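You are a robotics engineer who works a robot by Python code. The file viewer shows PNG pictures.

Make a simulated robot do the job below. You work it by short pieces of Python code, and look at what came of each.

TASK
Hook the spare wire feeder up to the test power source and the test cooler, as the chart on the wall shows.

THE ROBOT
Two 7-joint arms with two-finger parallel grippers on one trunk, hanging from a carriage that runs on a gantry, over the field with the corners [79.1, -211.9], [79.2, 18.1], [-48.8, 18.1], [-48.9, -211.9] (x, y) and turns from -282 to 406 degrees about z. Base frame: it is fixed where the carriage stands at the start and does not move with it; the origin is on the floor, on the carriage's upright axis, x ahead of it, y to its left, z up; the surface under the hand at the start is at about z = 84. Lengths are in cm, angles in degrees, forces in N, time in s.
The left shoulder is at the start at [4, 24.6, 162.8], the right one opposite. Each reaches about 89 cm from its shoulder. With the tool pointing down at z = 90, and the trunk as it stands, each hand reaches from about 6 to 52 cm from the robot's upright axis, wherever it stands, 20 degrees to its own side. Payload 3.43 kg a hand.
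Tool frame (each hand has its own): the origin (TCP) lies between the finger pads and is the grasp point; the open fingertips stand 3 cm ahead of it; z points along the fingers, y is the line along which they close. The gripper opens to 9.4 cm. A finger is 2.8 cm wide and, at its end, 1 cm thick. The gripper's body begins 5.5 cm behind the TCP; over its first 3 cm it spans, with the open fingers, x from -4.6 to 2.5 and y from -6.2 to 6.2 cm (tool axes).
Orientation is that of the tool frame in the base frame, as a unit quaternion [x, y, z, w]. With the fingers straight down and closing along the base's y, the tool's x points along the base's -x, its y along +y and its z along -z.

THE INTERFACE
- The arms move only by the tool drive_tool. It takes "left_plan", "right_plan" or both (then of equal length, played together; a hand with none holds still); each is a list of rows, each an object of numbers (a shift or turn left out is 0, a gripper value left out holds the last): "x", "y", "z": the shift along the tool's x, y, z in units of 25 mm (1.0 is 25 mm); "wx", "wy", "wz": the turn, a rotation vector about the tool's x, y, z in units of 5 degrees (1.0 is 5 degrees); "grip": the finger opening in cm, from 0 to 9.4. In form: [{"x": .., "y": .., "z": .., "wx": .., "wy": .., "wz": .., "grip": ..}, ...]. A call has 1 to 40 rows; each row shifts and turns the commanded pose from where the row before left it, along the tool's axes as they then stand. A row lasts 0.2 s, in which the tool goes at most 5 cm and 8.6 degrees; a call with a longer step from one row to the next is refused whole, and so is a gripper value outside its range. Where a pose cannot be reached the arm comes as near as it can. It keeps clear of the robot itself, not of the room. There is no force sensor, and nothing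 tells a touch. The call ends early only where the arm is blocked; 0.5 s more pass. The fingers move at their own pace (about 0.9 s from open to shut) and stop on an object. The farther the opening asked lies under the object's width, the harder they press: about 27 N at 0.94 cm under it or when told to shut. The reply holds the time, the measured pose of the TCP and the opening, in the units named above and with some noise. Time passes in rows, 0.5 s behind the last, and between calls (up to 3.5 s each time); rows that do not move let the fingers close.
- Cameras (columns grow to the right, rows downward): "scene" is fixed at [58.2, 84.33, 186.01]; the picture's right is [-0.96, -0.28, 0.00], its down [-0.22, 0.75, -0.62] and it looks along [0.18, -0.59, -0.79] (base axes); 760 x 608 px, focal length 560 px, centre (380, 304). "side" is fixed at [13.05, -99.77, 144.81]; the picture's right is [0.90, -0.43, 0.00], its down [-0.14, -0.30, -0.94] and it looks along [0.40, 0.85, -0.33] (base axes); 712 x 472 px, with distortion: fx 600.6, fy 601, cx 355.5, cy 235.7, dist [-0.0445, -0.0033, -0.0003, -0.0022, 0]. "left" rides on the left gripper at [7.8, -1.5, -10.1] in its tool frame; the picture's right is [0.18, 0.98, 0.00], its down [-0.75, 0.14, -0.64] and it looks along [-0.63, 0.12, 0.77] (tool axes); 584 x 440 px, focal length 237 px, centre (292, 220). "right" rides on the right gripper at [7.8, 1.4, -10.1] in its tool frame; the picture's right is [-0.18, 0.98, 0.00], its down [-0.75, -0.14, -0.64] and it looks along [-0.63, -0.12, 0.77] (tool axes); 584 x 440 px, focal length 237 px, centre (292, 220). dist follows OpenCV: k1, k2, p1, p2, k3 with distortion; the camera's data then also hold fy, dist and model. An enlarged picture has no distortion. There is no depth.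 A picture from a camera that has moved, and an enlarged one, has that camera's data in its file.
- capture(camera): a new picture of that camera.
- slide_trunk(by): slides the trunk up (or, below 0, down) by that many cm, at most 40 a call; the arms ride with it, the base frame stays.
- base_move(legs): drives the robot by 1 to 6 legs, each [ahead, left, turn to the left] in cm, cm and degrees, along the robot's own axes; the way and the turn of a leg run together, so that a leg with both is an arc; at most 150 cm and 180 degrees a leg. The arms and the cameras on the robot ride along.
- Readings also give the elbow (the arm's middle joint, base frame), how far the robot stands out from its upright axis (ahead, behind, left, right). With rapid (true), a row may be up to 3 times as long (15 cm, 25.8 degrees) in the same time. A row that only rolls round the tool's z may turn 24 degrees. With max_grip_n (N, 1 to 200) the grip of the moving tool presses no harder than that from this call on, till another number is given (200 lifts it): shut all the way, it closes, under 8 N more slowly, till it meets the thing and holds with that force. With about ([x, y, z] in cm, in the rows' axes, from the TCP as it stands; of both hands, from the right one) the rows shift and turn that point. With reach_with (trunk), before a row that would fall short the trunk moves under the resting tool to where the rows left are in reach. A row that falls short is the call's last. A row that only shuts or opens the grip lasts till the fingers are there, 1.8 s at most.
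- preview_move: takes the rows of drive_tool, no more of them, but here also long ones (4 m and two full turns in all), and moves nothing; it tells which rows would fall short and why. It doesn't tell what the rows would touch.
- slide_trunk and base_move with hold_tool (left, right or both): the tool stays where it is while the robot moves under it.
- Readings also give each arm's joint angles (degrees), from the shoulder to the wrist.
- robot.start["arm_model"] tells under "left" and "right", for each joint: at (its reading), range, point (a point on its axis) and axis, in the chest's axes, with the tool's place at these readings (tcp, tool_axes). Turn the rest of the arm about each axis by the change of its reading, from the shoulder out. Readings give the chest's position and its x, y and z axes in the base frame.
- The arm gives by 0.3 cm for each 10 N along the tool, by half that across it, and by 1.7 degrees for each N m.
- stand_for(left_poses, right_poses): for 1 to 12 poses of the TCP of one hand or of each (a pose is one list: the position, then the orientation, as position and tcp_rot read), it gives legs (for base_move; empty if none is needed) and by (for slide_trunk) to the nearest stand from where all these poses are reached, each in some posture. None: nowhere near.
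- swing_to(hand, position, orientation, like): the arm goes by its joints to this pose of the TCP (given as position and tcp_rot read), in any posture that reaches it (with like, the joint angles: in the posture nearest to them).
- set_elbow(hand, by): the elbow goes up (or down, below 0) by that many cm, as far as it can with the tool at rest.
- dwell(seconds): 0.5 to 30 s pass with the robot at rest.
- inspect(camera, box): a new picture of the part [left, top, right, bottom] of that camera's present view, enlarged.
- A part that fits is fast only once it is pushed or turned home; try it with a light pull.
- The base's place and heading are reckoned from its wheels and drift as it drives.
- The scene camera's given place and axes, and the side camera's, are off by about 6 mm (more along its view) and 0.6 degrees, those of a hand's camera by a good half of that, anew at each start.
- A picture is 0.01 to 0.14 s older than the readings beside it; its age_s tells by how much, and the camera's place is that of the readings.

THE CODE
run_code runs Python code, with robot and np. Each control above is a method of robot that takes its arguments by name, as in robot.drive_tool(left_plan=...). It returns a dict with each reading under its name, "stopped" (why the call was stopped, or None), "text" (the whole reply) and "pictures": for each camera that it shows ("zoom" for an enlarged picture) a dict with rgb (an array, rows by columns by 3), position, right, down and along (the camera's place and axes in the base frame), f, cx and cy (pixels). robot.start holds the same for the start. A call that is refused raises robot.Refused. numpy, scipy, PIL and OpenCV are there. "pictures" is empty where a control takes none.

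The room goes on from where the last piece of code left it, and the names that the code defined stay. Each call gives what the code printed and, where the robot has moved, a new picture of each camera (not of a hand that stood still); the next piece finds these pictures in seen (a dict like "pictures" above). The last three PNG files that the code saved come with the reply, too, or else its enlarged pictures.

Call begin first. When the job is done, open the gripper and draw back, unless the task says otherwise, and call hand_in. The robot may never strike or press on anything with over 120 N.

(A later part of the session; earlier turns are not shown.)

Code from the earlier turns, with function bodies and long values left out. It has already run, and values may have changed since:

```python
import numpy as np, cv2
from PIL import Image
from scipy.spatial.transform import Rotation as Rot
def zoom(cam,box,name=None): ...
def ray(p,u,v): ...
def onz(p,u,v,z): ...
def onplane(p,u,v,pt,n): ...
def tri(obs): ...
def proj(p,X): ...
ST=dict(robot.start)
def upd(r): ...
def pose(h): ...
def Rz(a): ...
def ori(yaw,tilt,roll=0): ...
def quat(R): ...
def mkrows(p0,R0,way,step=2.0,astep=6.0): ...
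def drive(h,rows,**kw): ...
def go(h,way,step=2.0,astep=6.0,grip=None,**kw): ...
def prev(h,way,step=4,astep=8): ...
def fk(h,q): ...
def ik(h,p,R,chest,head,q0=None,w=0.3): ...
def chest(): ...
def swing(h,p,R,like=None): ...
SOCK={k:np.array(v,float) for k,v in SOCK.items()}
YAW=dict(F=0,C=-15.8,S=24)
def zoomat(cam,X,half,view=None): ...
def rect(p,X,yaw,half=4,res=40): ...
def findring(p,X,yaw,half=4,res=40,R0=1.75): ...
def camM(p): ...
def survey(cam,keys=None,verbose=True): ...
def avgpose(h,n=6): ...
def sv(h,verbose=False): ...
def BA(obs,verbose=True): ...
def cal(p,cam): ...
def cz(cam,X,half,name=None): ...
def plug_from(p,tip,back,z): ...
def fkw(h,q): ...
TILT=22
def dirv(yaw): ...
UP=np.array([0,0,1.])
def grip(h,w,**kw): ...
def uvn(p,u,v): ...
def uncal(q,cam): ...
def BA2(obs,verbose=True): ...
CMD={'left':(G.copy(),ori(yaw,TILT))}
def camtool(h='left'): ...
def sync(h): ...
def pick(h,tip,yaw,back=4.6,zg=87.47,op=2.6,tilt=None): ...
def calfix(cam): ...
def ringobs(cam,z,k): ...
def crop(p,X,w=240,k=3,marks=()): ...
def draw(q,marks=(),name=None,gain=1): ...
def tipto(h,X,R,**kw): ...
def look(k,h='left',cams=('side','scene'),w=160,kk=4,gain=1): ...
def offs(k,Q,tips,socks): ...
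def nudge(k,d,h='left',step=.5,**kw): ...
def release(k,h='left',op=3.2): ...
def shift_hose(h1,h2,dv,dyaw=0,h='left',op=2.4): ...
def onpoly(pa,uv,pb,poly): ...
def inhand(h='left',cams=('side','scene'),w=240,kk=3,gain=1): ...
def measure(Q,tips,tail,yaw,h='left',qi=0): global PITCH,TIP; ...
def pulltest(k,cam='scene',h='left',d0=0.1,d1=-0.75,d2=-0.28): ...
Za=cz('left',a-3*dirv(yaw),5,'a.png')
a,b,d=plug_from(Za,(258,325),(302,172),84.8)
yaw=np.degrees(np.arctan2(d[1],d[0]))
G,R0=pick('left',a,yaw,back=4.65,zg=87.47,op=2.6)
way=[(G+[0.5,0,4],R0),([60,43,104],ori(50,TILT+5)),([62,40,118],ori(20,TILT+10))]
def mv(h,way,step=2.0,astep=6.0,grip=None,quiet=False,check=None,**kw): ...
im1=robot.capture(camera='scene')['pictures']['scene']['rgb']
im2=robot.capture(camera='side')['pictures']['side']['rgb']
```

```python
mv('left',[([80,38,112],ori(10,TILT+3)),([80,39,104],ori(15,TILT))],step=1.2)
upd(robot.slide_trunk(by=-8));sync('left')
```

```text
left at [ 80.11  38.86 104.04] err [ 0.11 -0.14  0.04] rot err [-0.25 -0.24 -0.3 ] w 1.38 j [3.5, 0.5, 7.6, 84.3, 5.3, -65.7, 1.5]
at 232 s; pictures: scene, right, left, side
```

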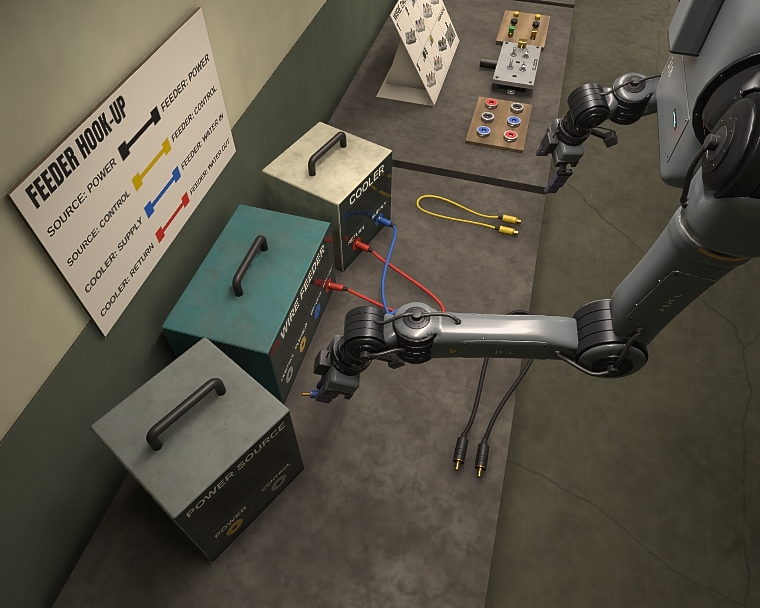

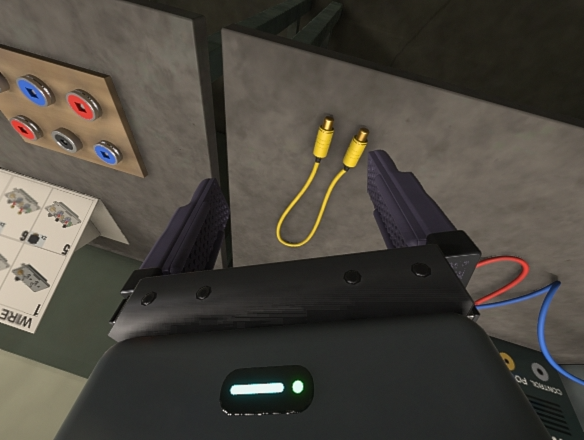

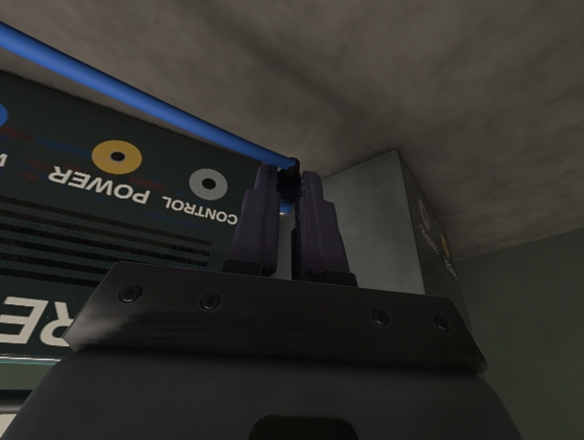

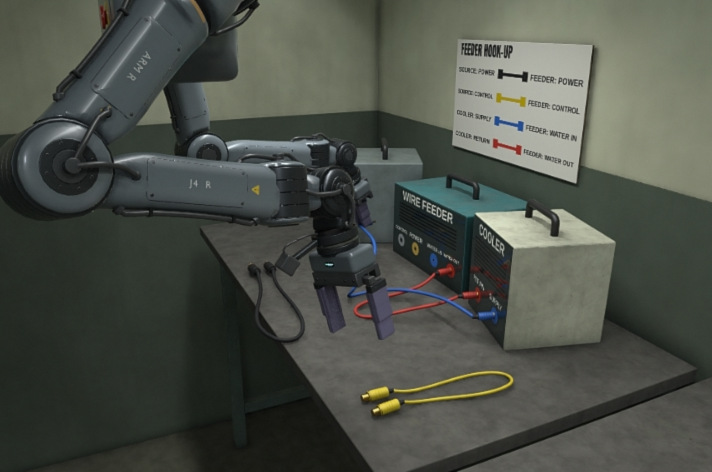

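```python
upd(robot.slide_trunk(by=-7,hold_tool='left'));sync('left');print(CMD['left'][0],ST['chest position'],ST['right_position'])
mv('left',[([81,28,95],ori(5,TILT))],step=1.2)
Zb=cz('scene',[72,15,86],22,'a.png');Zc=cz('side',[72,15,86],22,'b.png')
mv('left',[([81.5,18.1,93],ori(0,TILT))],step=1.2)
```

```text
[79.92 38.89 96.12] [28.6, 6.09, 144.77] [47.72, -26.8, 96.6]
left at [81.06 28.09 95.14] err [0.06 0.09 0.14] rot err [ 0.15 -0.16  0.28] w 1.38 j [4.3, 2.1, -9.7, 93.0, 11.5, -75.2, 3.3]
left at [81.59 18.13 92.85] err [ 0.09  0.03 -0.15] rot err [ 0.32 -0.01  0.18] w 1.38 j [8.8, 0.4, -23.3, 84.8, 16.2, -72.1, 7.0]
at 239 s; pictures: scene, right, left, side, a.png, b.png
```

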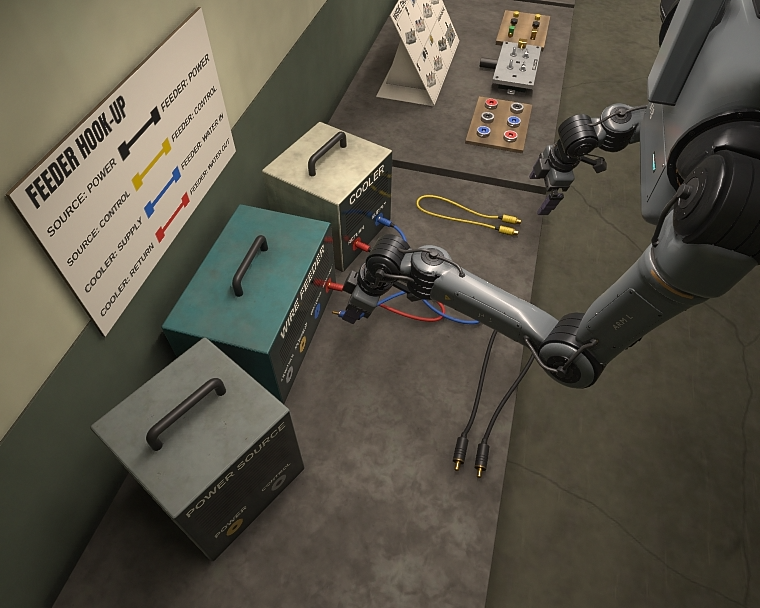

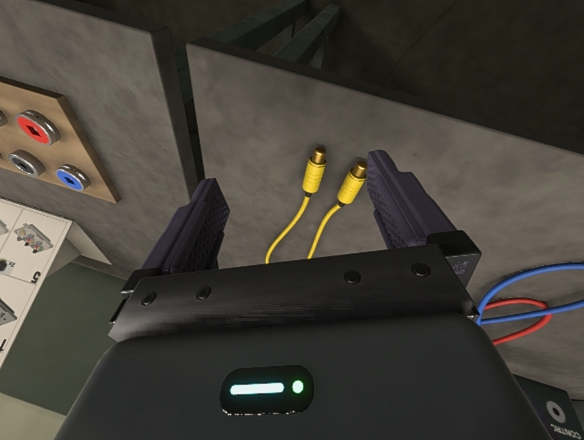

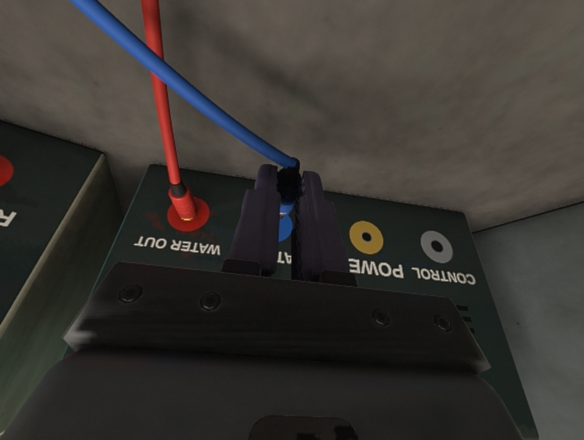

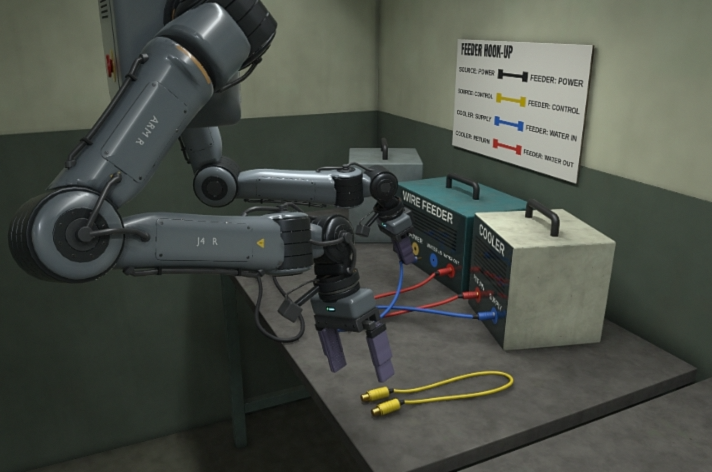

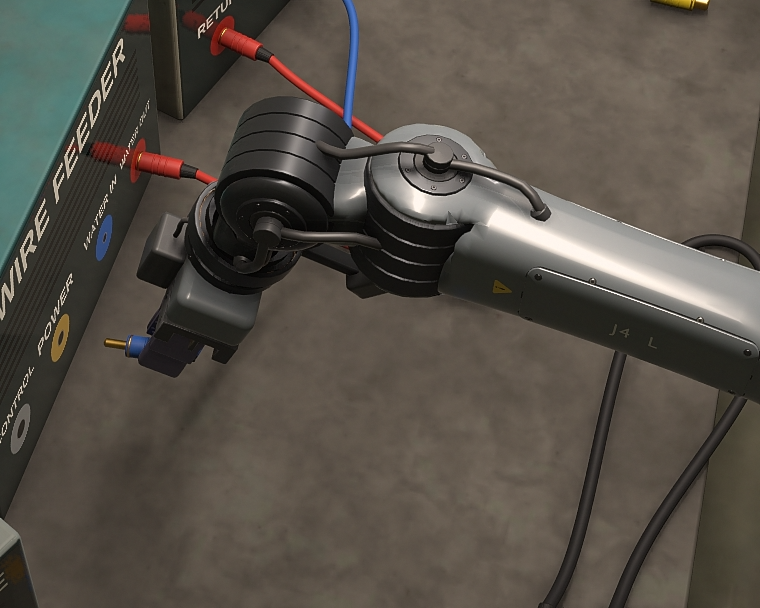

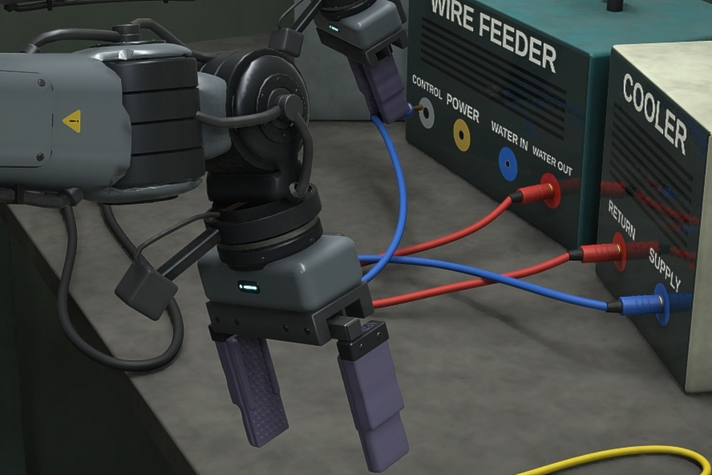

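```python
k='Fin';Q=inhand(w=240,kk=3)
```

```text
side pred tip [434.3  274.53]
scene pred tip [268.42 259.95]
at 239 s; pictures: a.png, b.png
```

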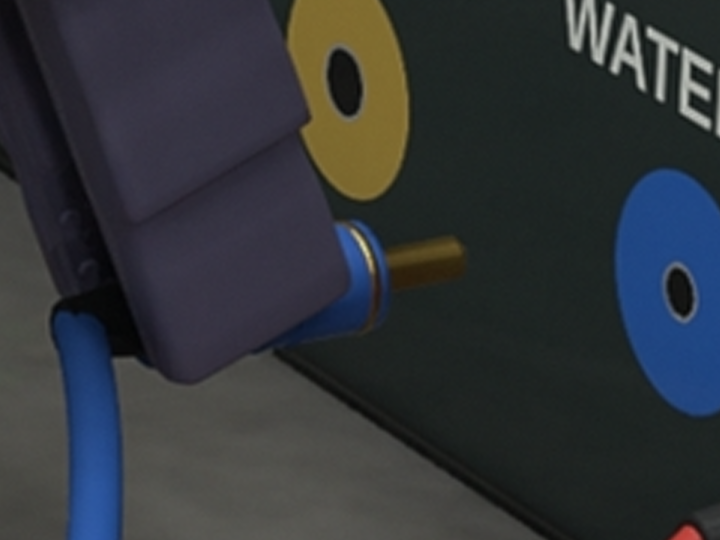

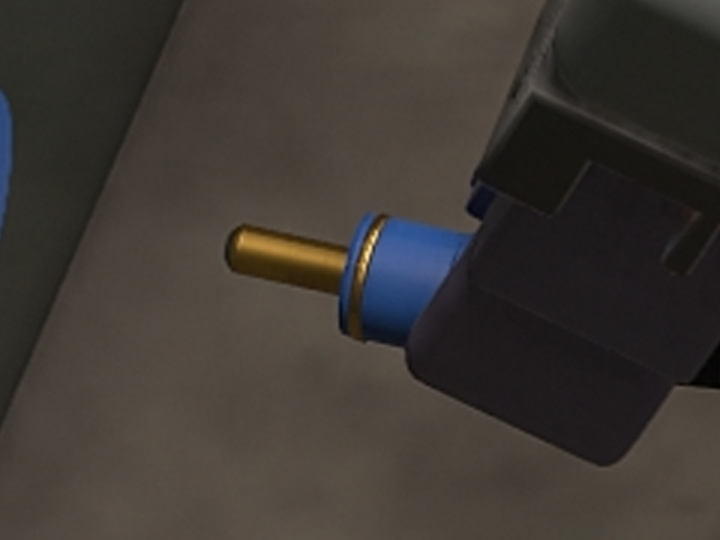

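```python
measure(Q,[(462,258),(230,247)],(66,328),0)
sync('left');Rk=ori(YAW[k[0]],PITCH)
tipto('left',SOCK[k]-0.5*dirv(YAW[k[0]]),Rk,step=1)
Q=look(k,cams=('side','scene'))
```

```text
TIP [-3.71 -0.    4.46] [0. 0.] rel [ 5.1   0.02 -2.76] len 6.154396832921459 level at tilt 22.02647974623504
left at [84.51 17.92 91.93] err [ 0.04 -0.21  0.08] rot err [-0.36 -0.01  0.05] w 1.38 j [13.1, -2.3, -20.1, 77.2, 13.6, -69.0, 6.7]
tip rel socket [-0.39 -0.02  0.2 ]
side pred tip [372.11 213.73] pred sock [401.96 225.07]
scene pred tip [255.59 210.43] pred sock [216.56 215.65]
at 240 s; pictures: scene, left, side, a.png, b.png
```

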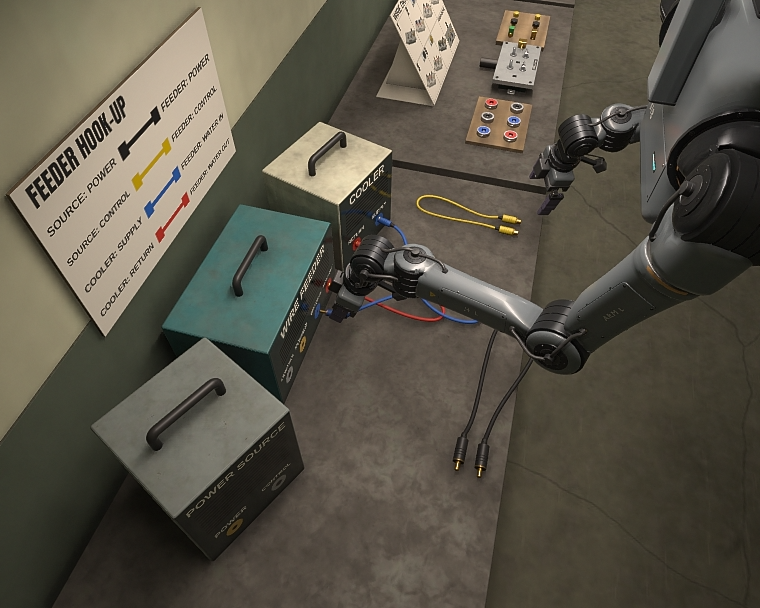

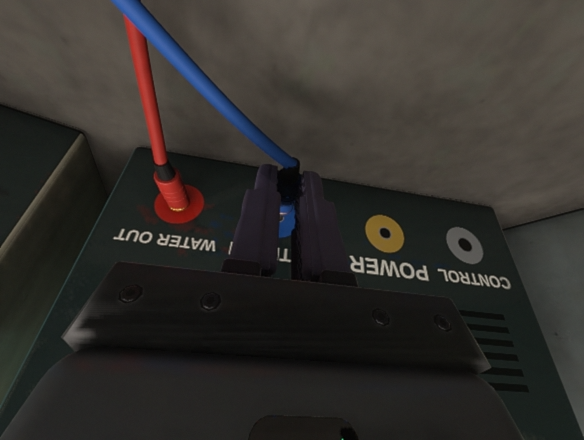

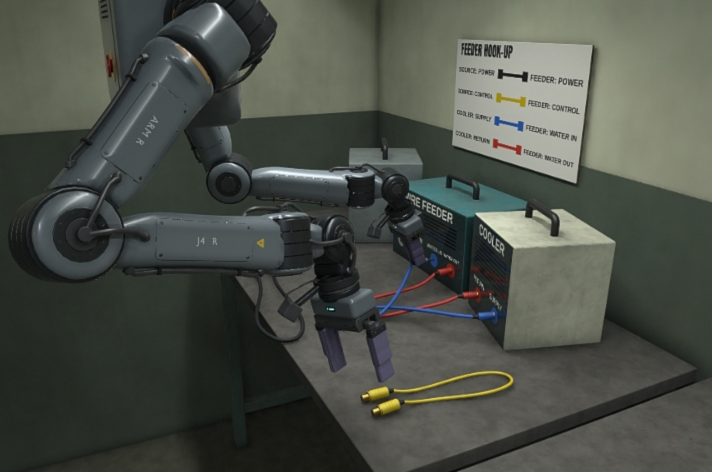

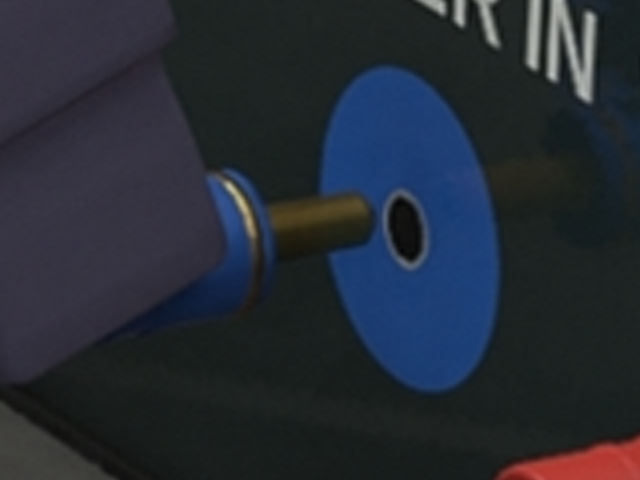

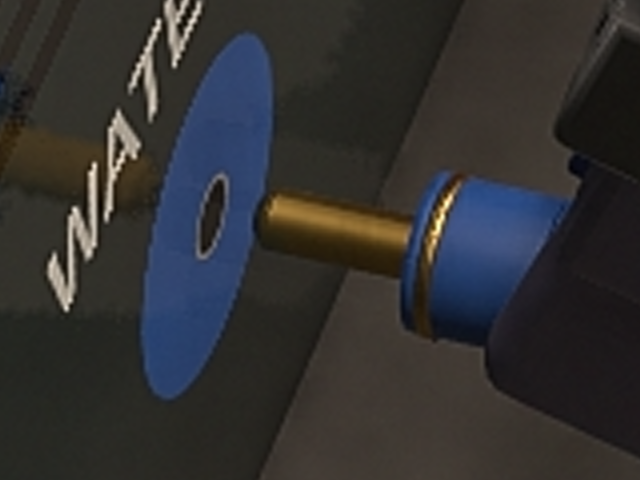

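```python
o=offs(k,Q,[(368,218),(260,220)],[(406,229),(212,216)])
nudge(k,[0.2,-o[1],-o[2]])
nudge(k,[-o[0]-0.2+0.55,0,0],step=.25)
Q=look(k,cams=('side','scene'))
```

```text
tip-socket (along,left,up) [-0.48  0.03  0.18] [0.02 0.02] [0.01 0.01] sock vs model [ 0.05 -0.02 -0.04]
tip rel model [-0.28 -0.18 -0.17] cmd [-0.3  -0.03 -0.18] rot [-0.29  0.14  0.1 ] w 1.38
tip rel model [ 0.51 -0.11 -0.17] cmd [ 0.53 -0.03 -0.18] rot [-0.15  0.15  0.1 ] w 1.38
tip rel socket [ 0.51 -0.11 -0.17]
side pred tip [448.38 236.53] pred sock [401.96 225.07]
scene pred tip [169.87 205.26] pred sock [216.56 215.65]
at 242 s; pictures: scene, left, side, a.png, b.png
```

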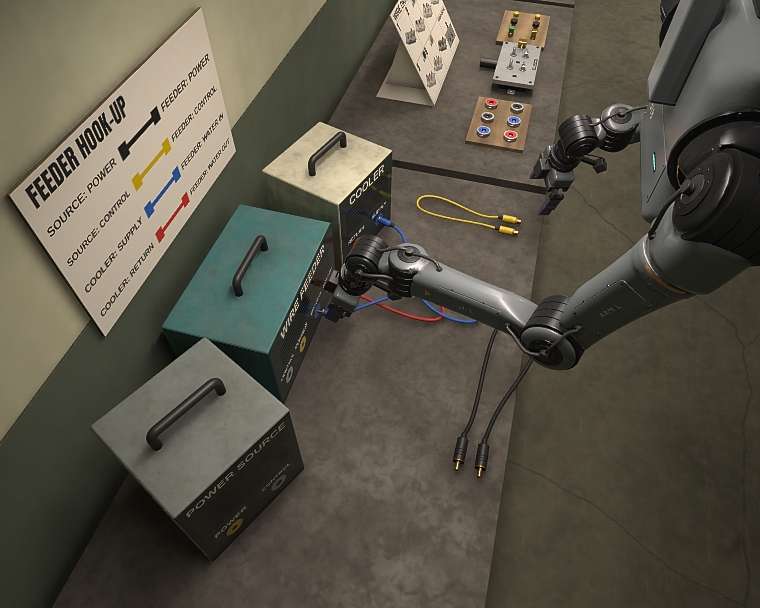

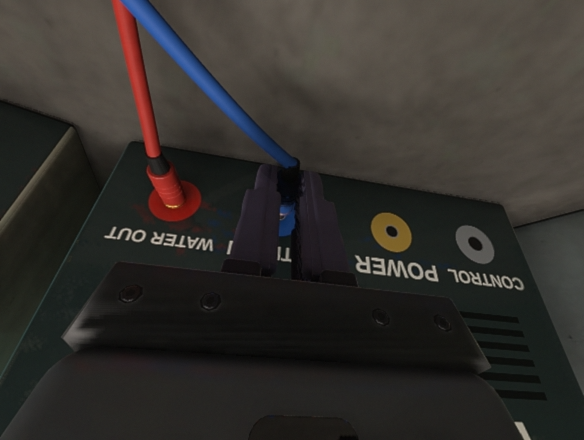

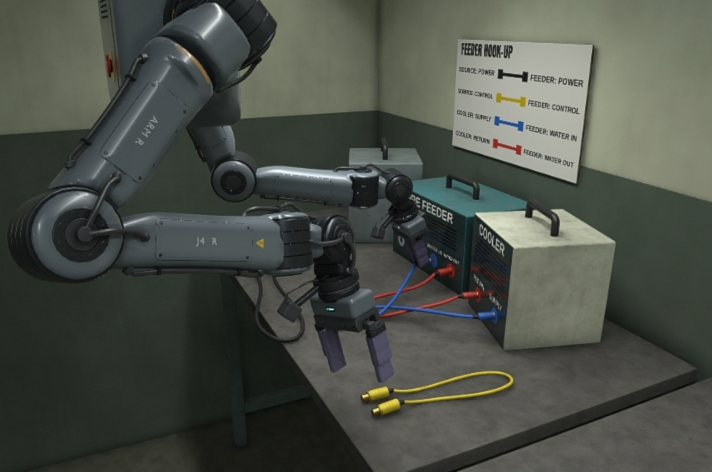

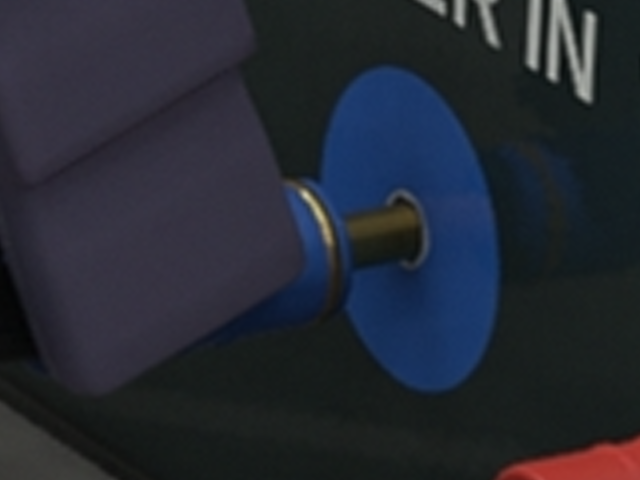

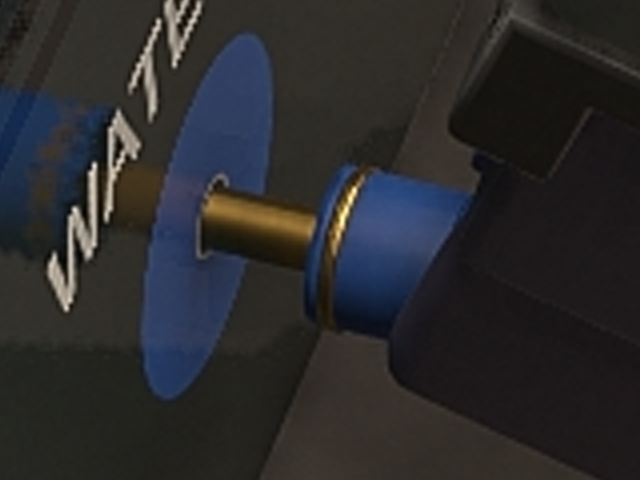

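```python
nudge(k,[1.0,0,0.05],step=.25)
nudge(k,[0.4,0,0],step=.15)
nudge(k,[0.3,0,0],step=.15)
Q=look(k,cams=('side','scene'))
```

```text
tip rel model [ 1.15  0.01 -0.06] cmd [ 1.53 -0.03 -0.13] rot [-0.08  0.67  0.03] w 1.38
tip rel model [ 1.16 -0.01 -0.36] cmd [ 1.93 -0.03 -0.13] rot [-0.03  1.22  0.16] w 1.38
tip rel model [ 1.28  0.02 -0.45] cmd [ 2.23 -0.03 -0.13] rot [0.05 1.63 0.2 ] w 1.38
tip rel socket [ 1.28  0.02 -0.45]
side pred tip [503.23 245.63] pred sock [401.96 225.07]
scene pred tip [ 88.16 215.75] pred sock [216.56 215.65]
at 244 s; pictures: scene, left, side, a.png, b.png
```

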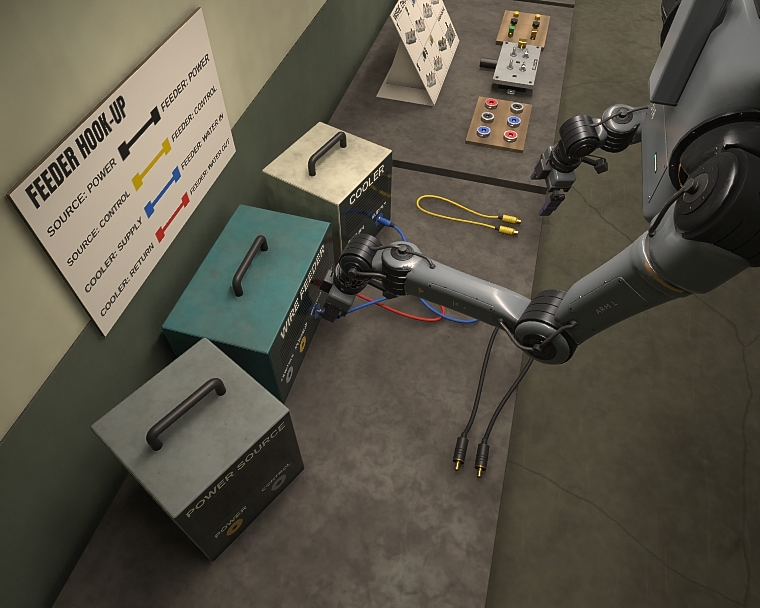

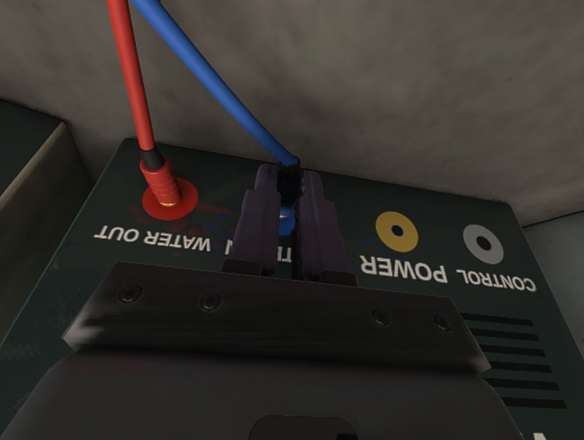

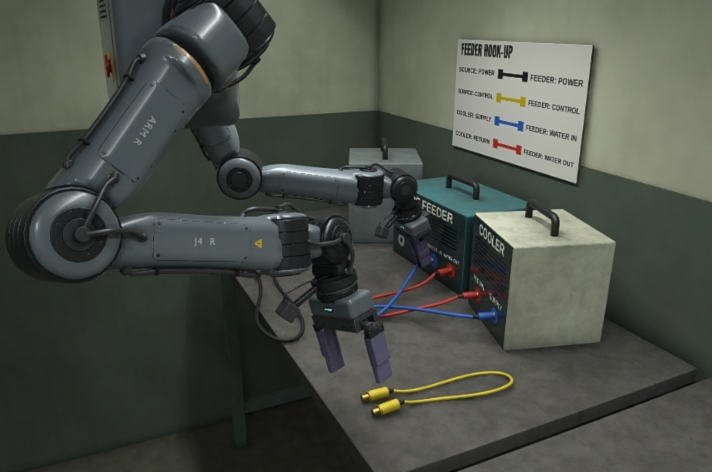

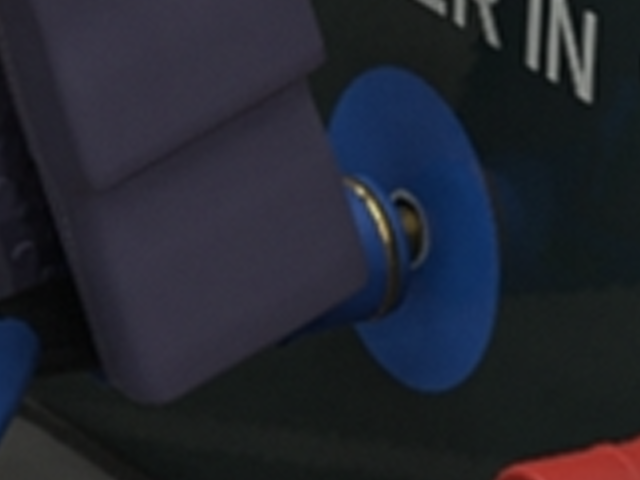

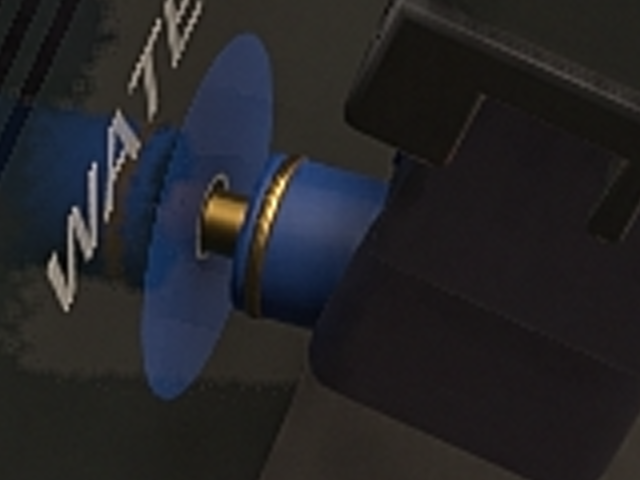

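```python
nudge(k,[-0.4,0,0.2],step=.15)
nudge(k,[0.4,0,0.05],step=.15)
Q=look(k,cams=('side','scene'))
```

```text
tip rel model [ 1.24 -0.07 -0.31] cmd [ 1.83 -0.03  0.07] rot [-0.09  1.29  0.21] w 1.38
tip rel model [ 1.34 -0.01 -0.41] cmd [ 2.23 -0.03  0.12] rot [-0.11  1.47  0.07] w 1.38
tip rel socket [ 1.34 -0.01 -0.41]
side pred tip [509.88 242.16] pred sock [401.96 225.07]
scene pred tip [ 82.89 208.93] pred sock [216.56 215.65]
at 246 s; pictures: scene, side, a.png, b.png
```

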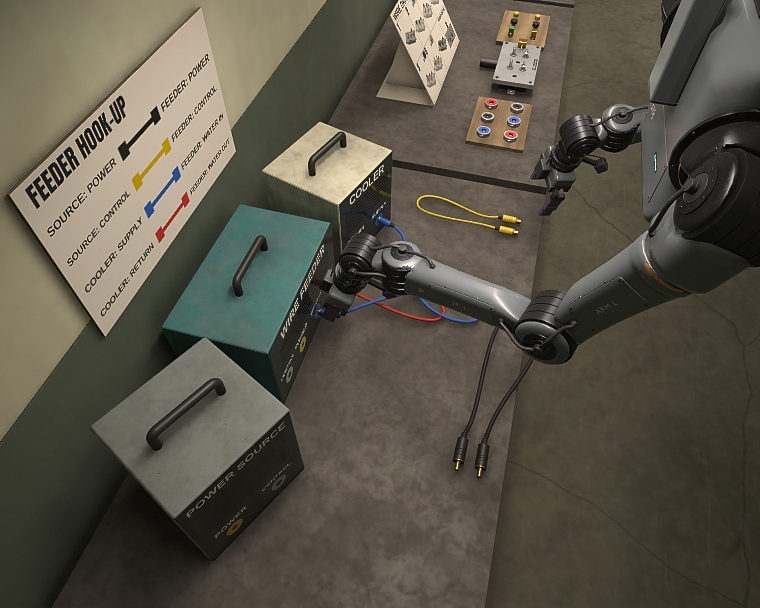

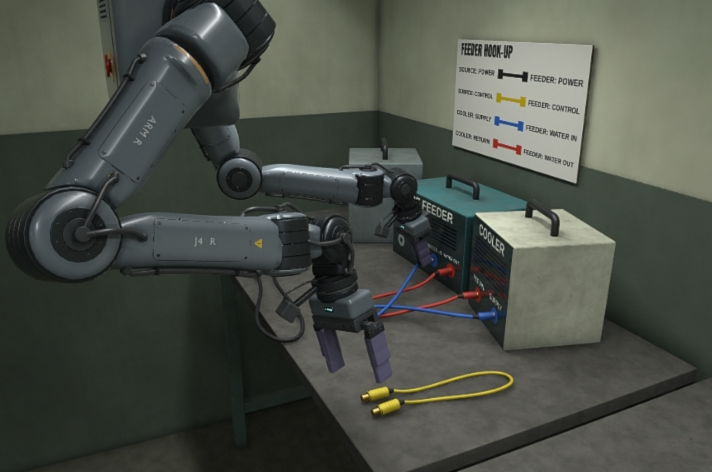

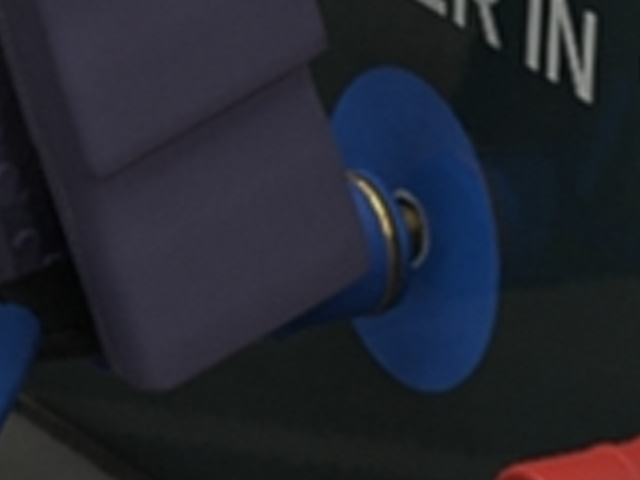

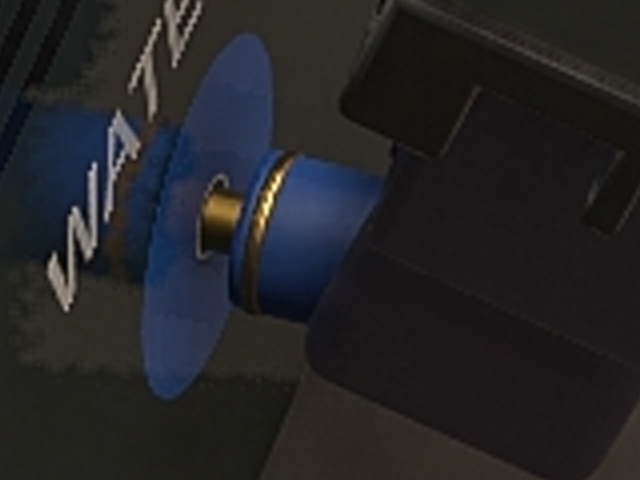

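```python
nudge(k,[-0.95,0,0.0],step=.2)
C=SOCK[k]-2.5*dirv(0)
Qs=crop(cz('side',C,3),C,200,4);Qc=crop(cz('scene',C,3),C,240,3)
ax=[SOCK[k]-t*dirv(0) for t in (0,0.5,1.5,3,4,5)]
draw(Qs,ax,'a.png',1.6);draw(Qc,ax,'b.png',1.4);Za=cz('left',C,3,'c.png')
```

```text
tip rel model [ 1.27 -0.02  0.04] cmd [ 1.28 -0.03  0.12] rot [-0.08  0.42  0.18] w 1.38
at 247 s; pictures: scene, side, a.png, b.png, c.png
```

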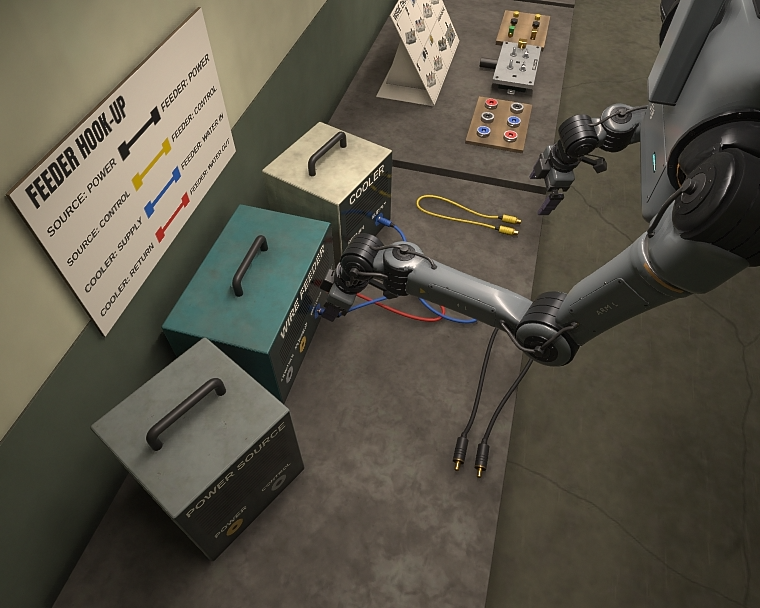

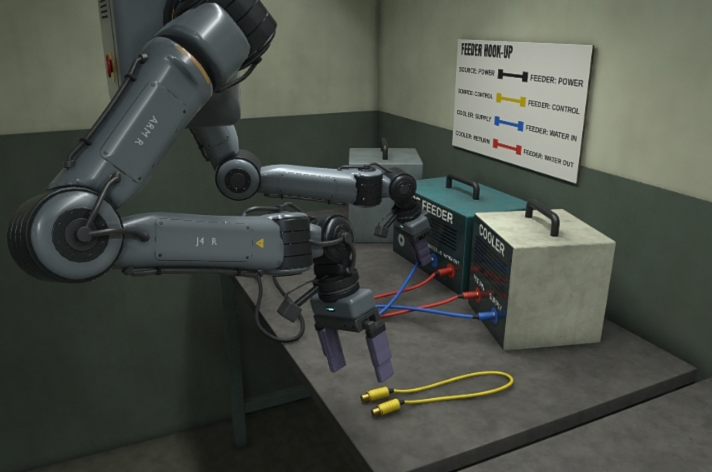

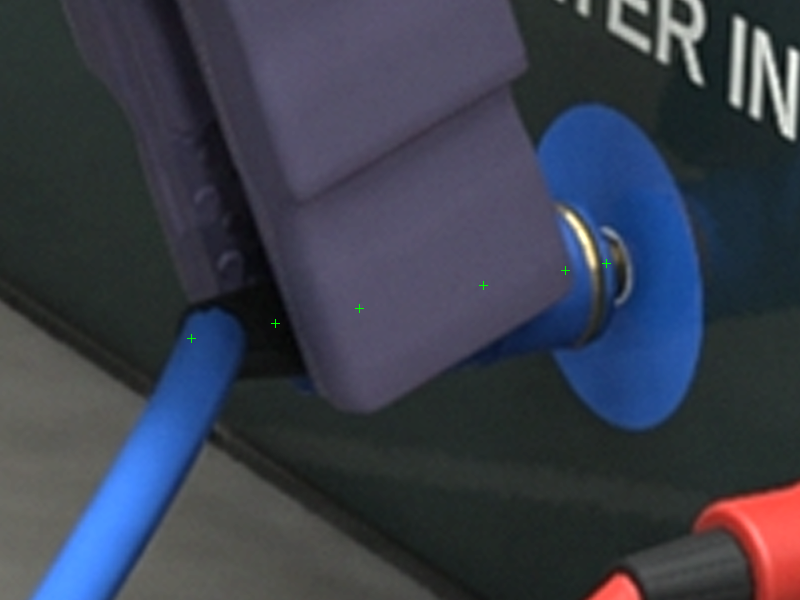

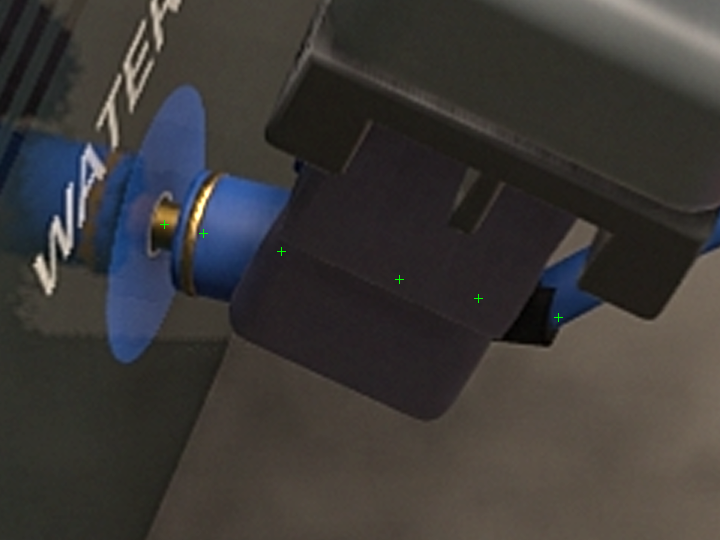

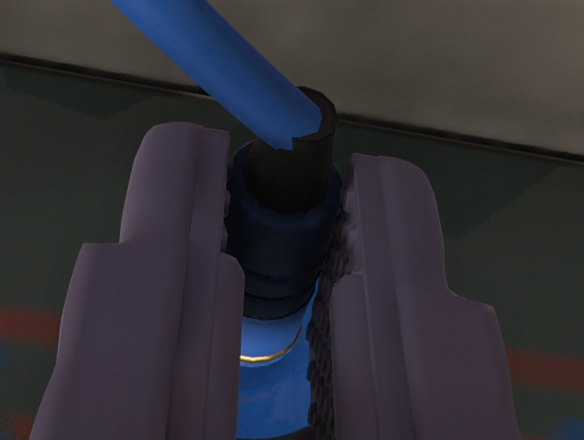

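```python
nudge(k,[0.6,0,0.18],step=.2)
nudge(k,[0.3,0,0.1],step=.15)
nudge(k,[0.25,0,0.05],step=.15)
Q=look(k,cams=('side','scene'))
```

```text
tip rel model [ 1.3  -0.07 -0.03] cmd [ 1.88 -0.03  0.3 ] rot [-0.12  1.06  0.12] w 1.37
tip rel model [ 1.36 -0.01 -0.1 ] cmd [ 2.18 -0.03  0.4 ] rot [-0.09  1.37  0.14] w 1.38
tip rel model [ 1.65 -0.09 -0.05] cmd [ 2.43 -0.03  0.45] rot [-0.07  1.51  0.12] w 1.38
tip rel socket [ 1.65 -0.09 -0.05]
side pred tip [540.7  208.09] pred sock [401.96 225.07]
scene pred tip [ 49.95 171.84] pred sock [216.56 215.65]
at 249 s; pictures: scene, left, side, a.png, b.png
```

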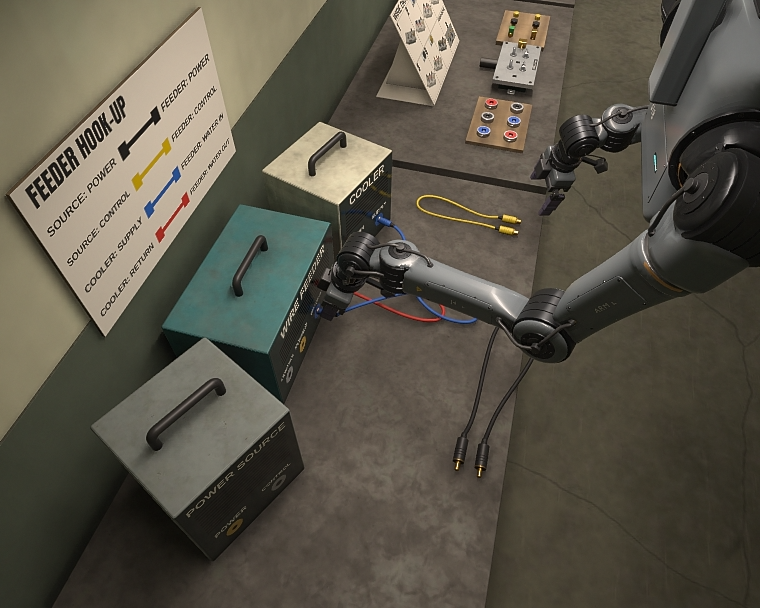

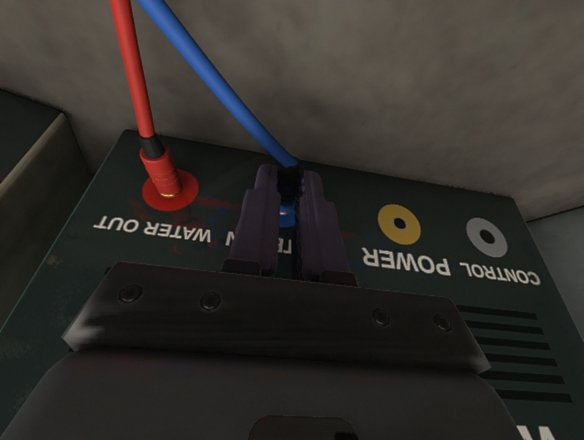

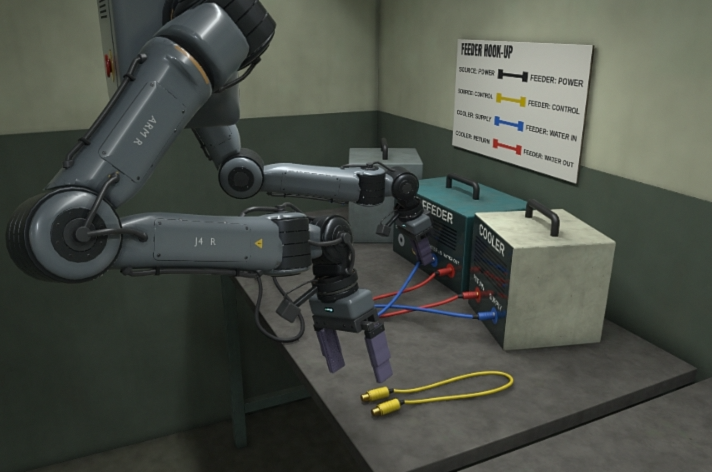

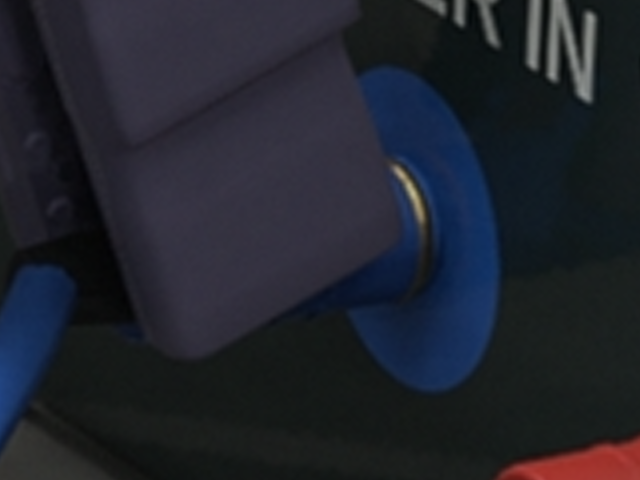

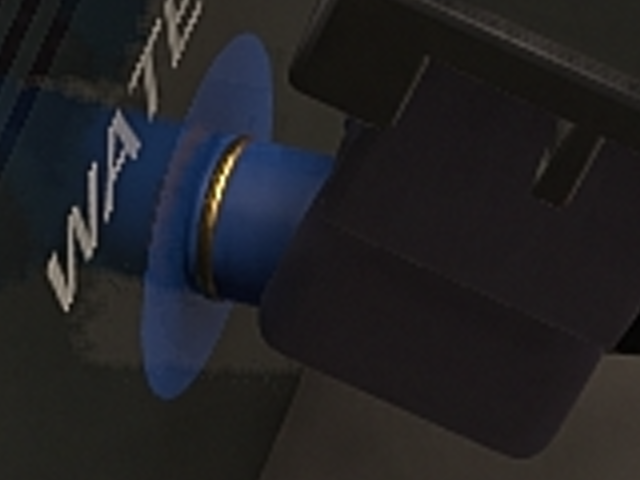

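```python
nudge(k,[0.08,0,0],step=.15)
nudge(k,[-0.4,0,-0.3],step=.15)
pulltest(k,'scene',d0=-0.05,d1=-0.45,d2=-0.28)
grip('left',3.2);p,R=CMD['left'];n=dirv(0);mv('left',[(p-0.3*n+3*UP,R),(p-6*n+11*UP,R),([70,55,104],ori(20,TILT))],step=1.5);sync('left')
Zb=cz('scene',[68,8,86],26,'b.png')
Zc=cz('scene',[53,38,85],6,'c.png')
```

```text
tip rel model [ 1.66 -0.08 -0.06] cmd [ 2.51 -0.03  0.45] rot [-0.06  1.56  0.11] w 1.37
tip rel model [ 1.75 -0.11  0.  ] cmd [ 2.11 -0.03  0.15] rot [-0.2   0.81  0.12] w 1.37
tip rel model [ 1.75 -0.11  0.01] cmd [ 2.06 -0.03  0.15] rot [-0.18  0.71  0.15] w 1.37
tip rel model [ 1.64 -0.21  0.04] cmd [ 1.61 -0.03  0.15] rot [-0.23  0.29  0.06] w 1.38
tip rel model [1.71 0.05 0.18] cmd [ 1.33 -0.03  0.15] rot [-0.06 -0.27  0.21] w 1.37
tip rel model [1.82 0.01 0.23] cmd [ 1.61 -0.03  0.15] rot [-0.17 -0.03  0.11] w 1.37
width 3.15
left at [ 70.    54.92 103.95] err [ 0.   -0.08 -0.05] rot err [-0.36 -0.07 -0.01] w 3.15 j [4.4, -5.3, 37.1, 111.7, 10.9, -91.3, -29.2]
at 262 s; pictures: scene, left, side, a.png, b.png, c.png
```

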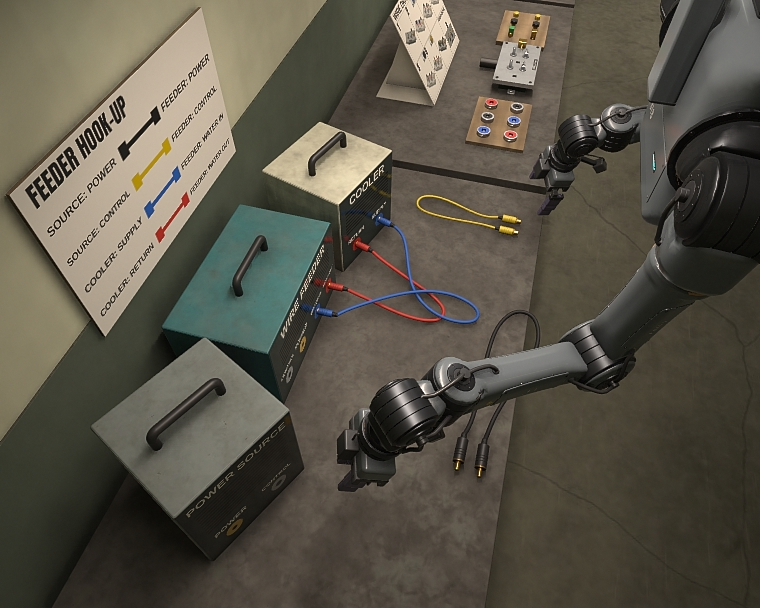

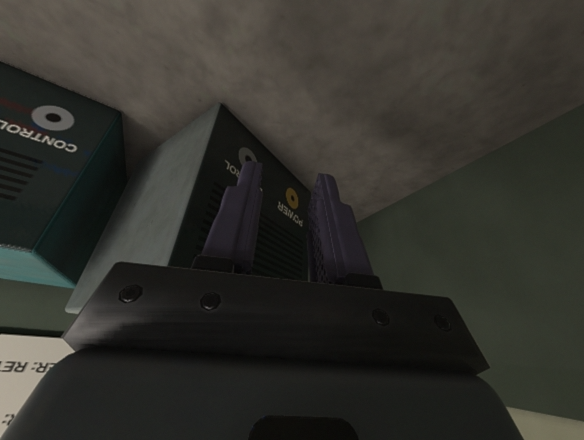

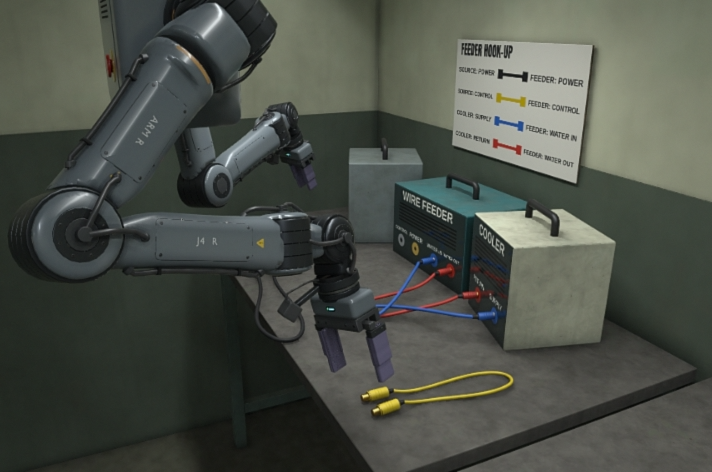

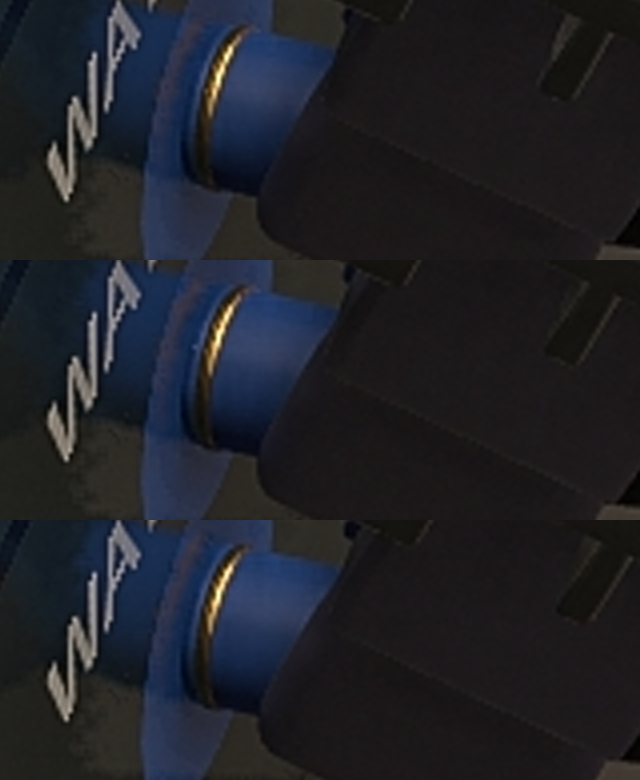

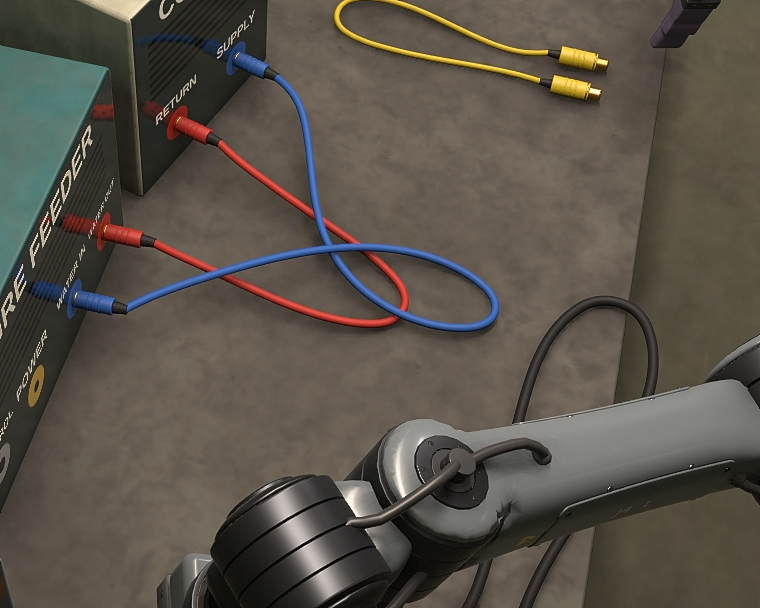

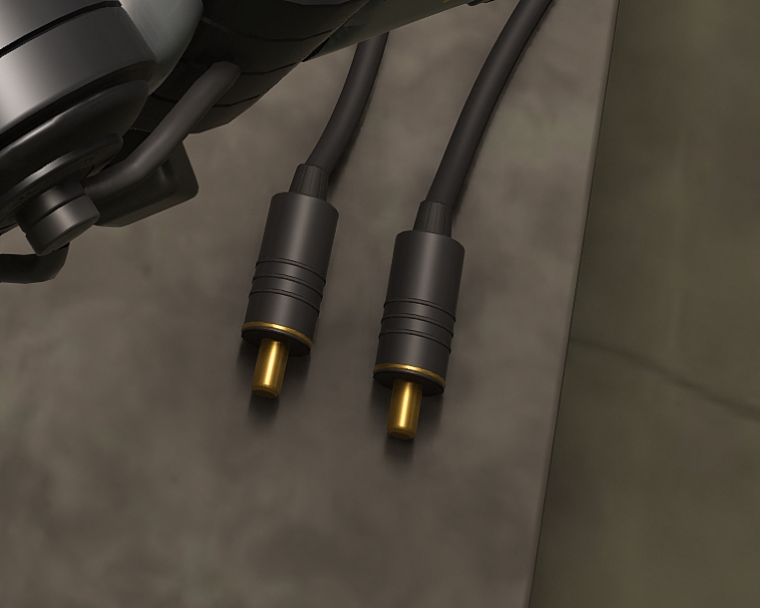

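```python
c,hd=chest();q,e,m,P=ik('left',[66,56,102],ori(-24,22),c,hd,[0,50,-20,90,-40,-30,60]);print(q,e,m,P[3])
swing('left',[66,56,102],ori(-24,22),q);sync('left');grip('left',9.4)
YAW['S']=-24.7
SOCK['Spow']=SOCK['Sctl']+10*np.array([np.sin(np.radians(24.7)),np.cos(np.radians(24.7)),0])
NEW=[]
def sv2(keys):
    for k in keys:
        z=cz('left',SOCK[k],4)
        if z is None: continue
        Xc,rad,inl,el=findring(z,SOCK[k],YAW[k[0]])
        if inl>.85:
            X=z['position']+(Xc-z['position'])*1.712/rad
            print(k,X,Xc-SOCK[k],round(rad,3),np.round(el*100,1),round(inl,2));NEW.append((k,X,z,Xc))
for p,R in [([74,60,94],ori(-24,25)),([80,68,94],ori(-24,25)),([76,66,98],ori(-35,20)),([74,56,94],ori(-10,25)),([76,32,95],ori(0,25))]:
    mv('left',[(p,R)],quiet=True);print(p);sv2(['Sctl','Spow','Fctl','Fpow'])
```

```text
[-32.19  72.64  12.57 104.24 -52.26 -10.74  64.83] 0.00262858107647334 31.73774355175886 [ 29.83  63.28 135.22]
left [66.0, 56.1, 101.99] [-32.1, 72.5, 13.0, 104.3, -52.8, -10.7, 64.9] [29.52, 63.17, 134.89]
width 9.4
[74, 60, 94]
Sctl [83.84 55.56 88.93] [-0.05 -0.12 -0.08] 1.72 [-0.1  0.3] 1.0
[80, 68, 94]
Spow [88.04 64.67 88.84] [-0.04 -0.09 -0.17] 1.72 [-0.5  0.4] 1.0
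Fpow [89.9  27.09 88.89] [ 0.   -0.53 -0.26] 1.732 [0.1 0.3] 1.0
[76, 66, 98]
Sctl [84.08 55.46 89.02] [-0.03 -0.07  0.17] 1.7 [0.4 0.4] 1.0
Spow [88.42 64.51 88.92] [-0.06 -0.12  0.17] 1.687 [-0.3  0.5] 1.0
[74, 56, 94]
Sctl [84.08 55.54 88.98] [-0.04 -0.09  0.09] 1.702 [-0.1  0.4] 1.0
Fpow [90.32 26.92 89.08] [0.   0.01 0.12] 1.701 [-0.1 -0. ] 1.0
[76, 32, 95]
Sctl [84.19 56.31 88.75] [ 0.46  1.01 -0.36] 1.735 [-2.3  0.9] 1.0
Spow [88.68 65.79 88.68] [ 0.45  0.97 -0.25] 1.707 [-3.3  0.8] 1.0
Fctl [90.09 34.85 88.95] [ 0.    0.25 -0.09] 1.717 [ 0.5 -0.1] 1.0
Fpow [90.16 27.33 88.91] [ 0.    0.23 -0.1 ] 1.711 [-0.1 -0. ] 1.0
at 275 s; pictures: scene, left, side, 860_zoom.png, 862_zoom.png, 864_zoom.png
```

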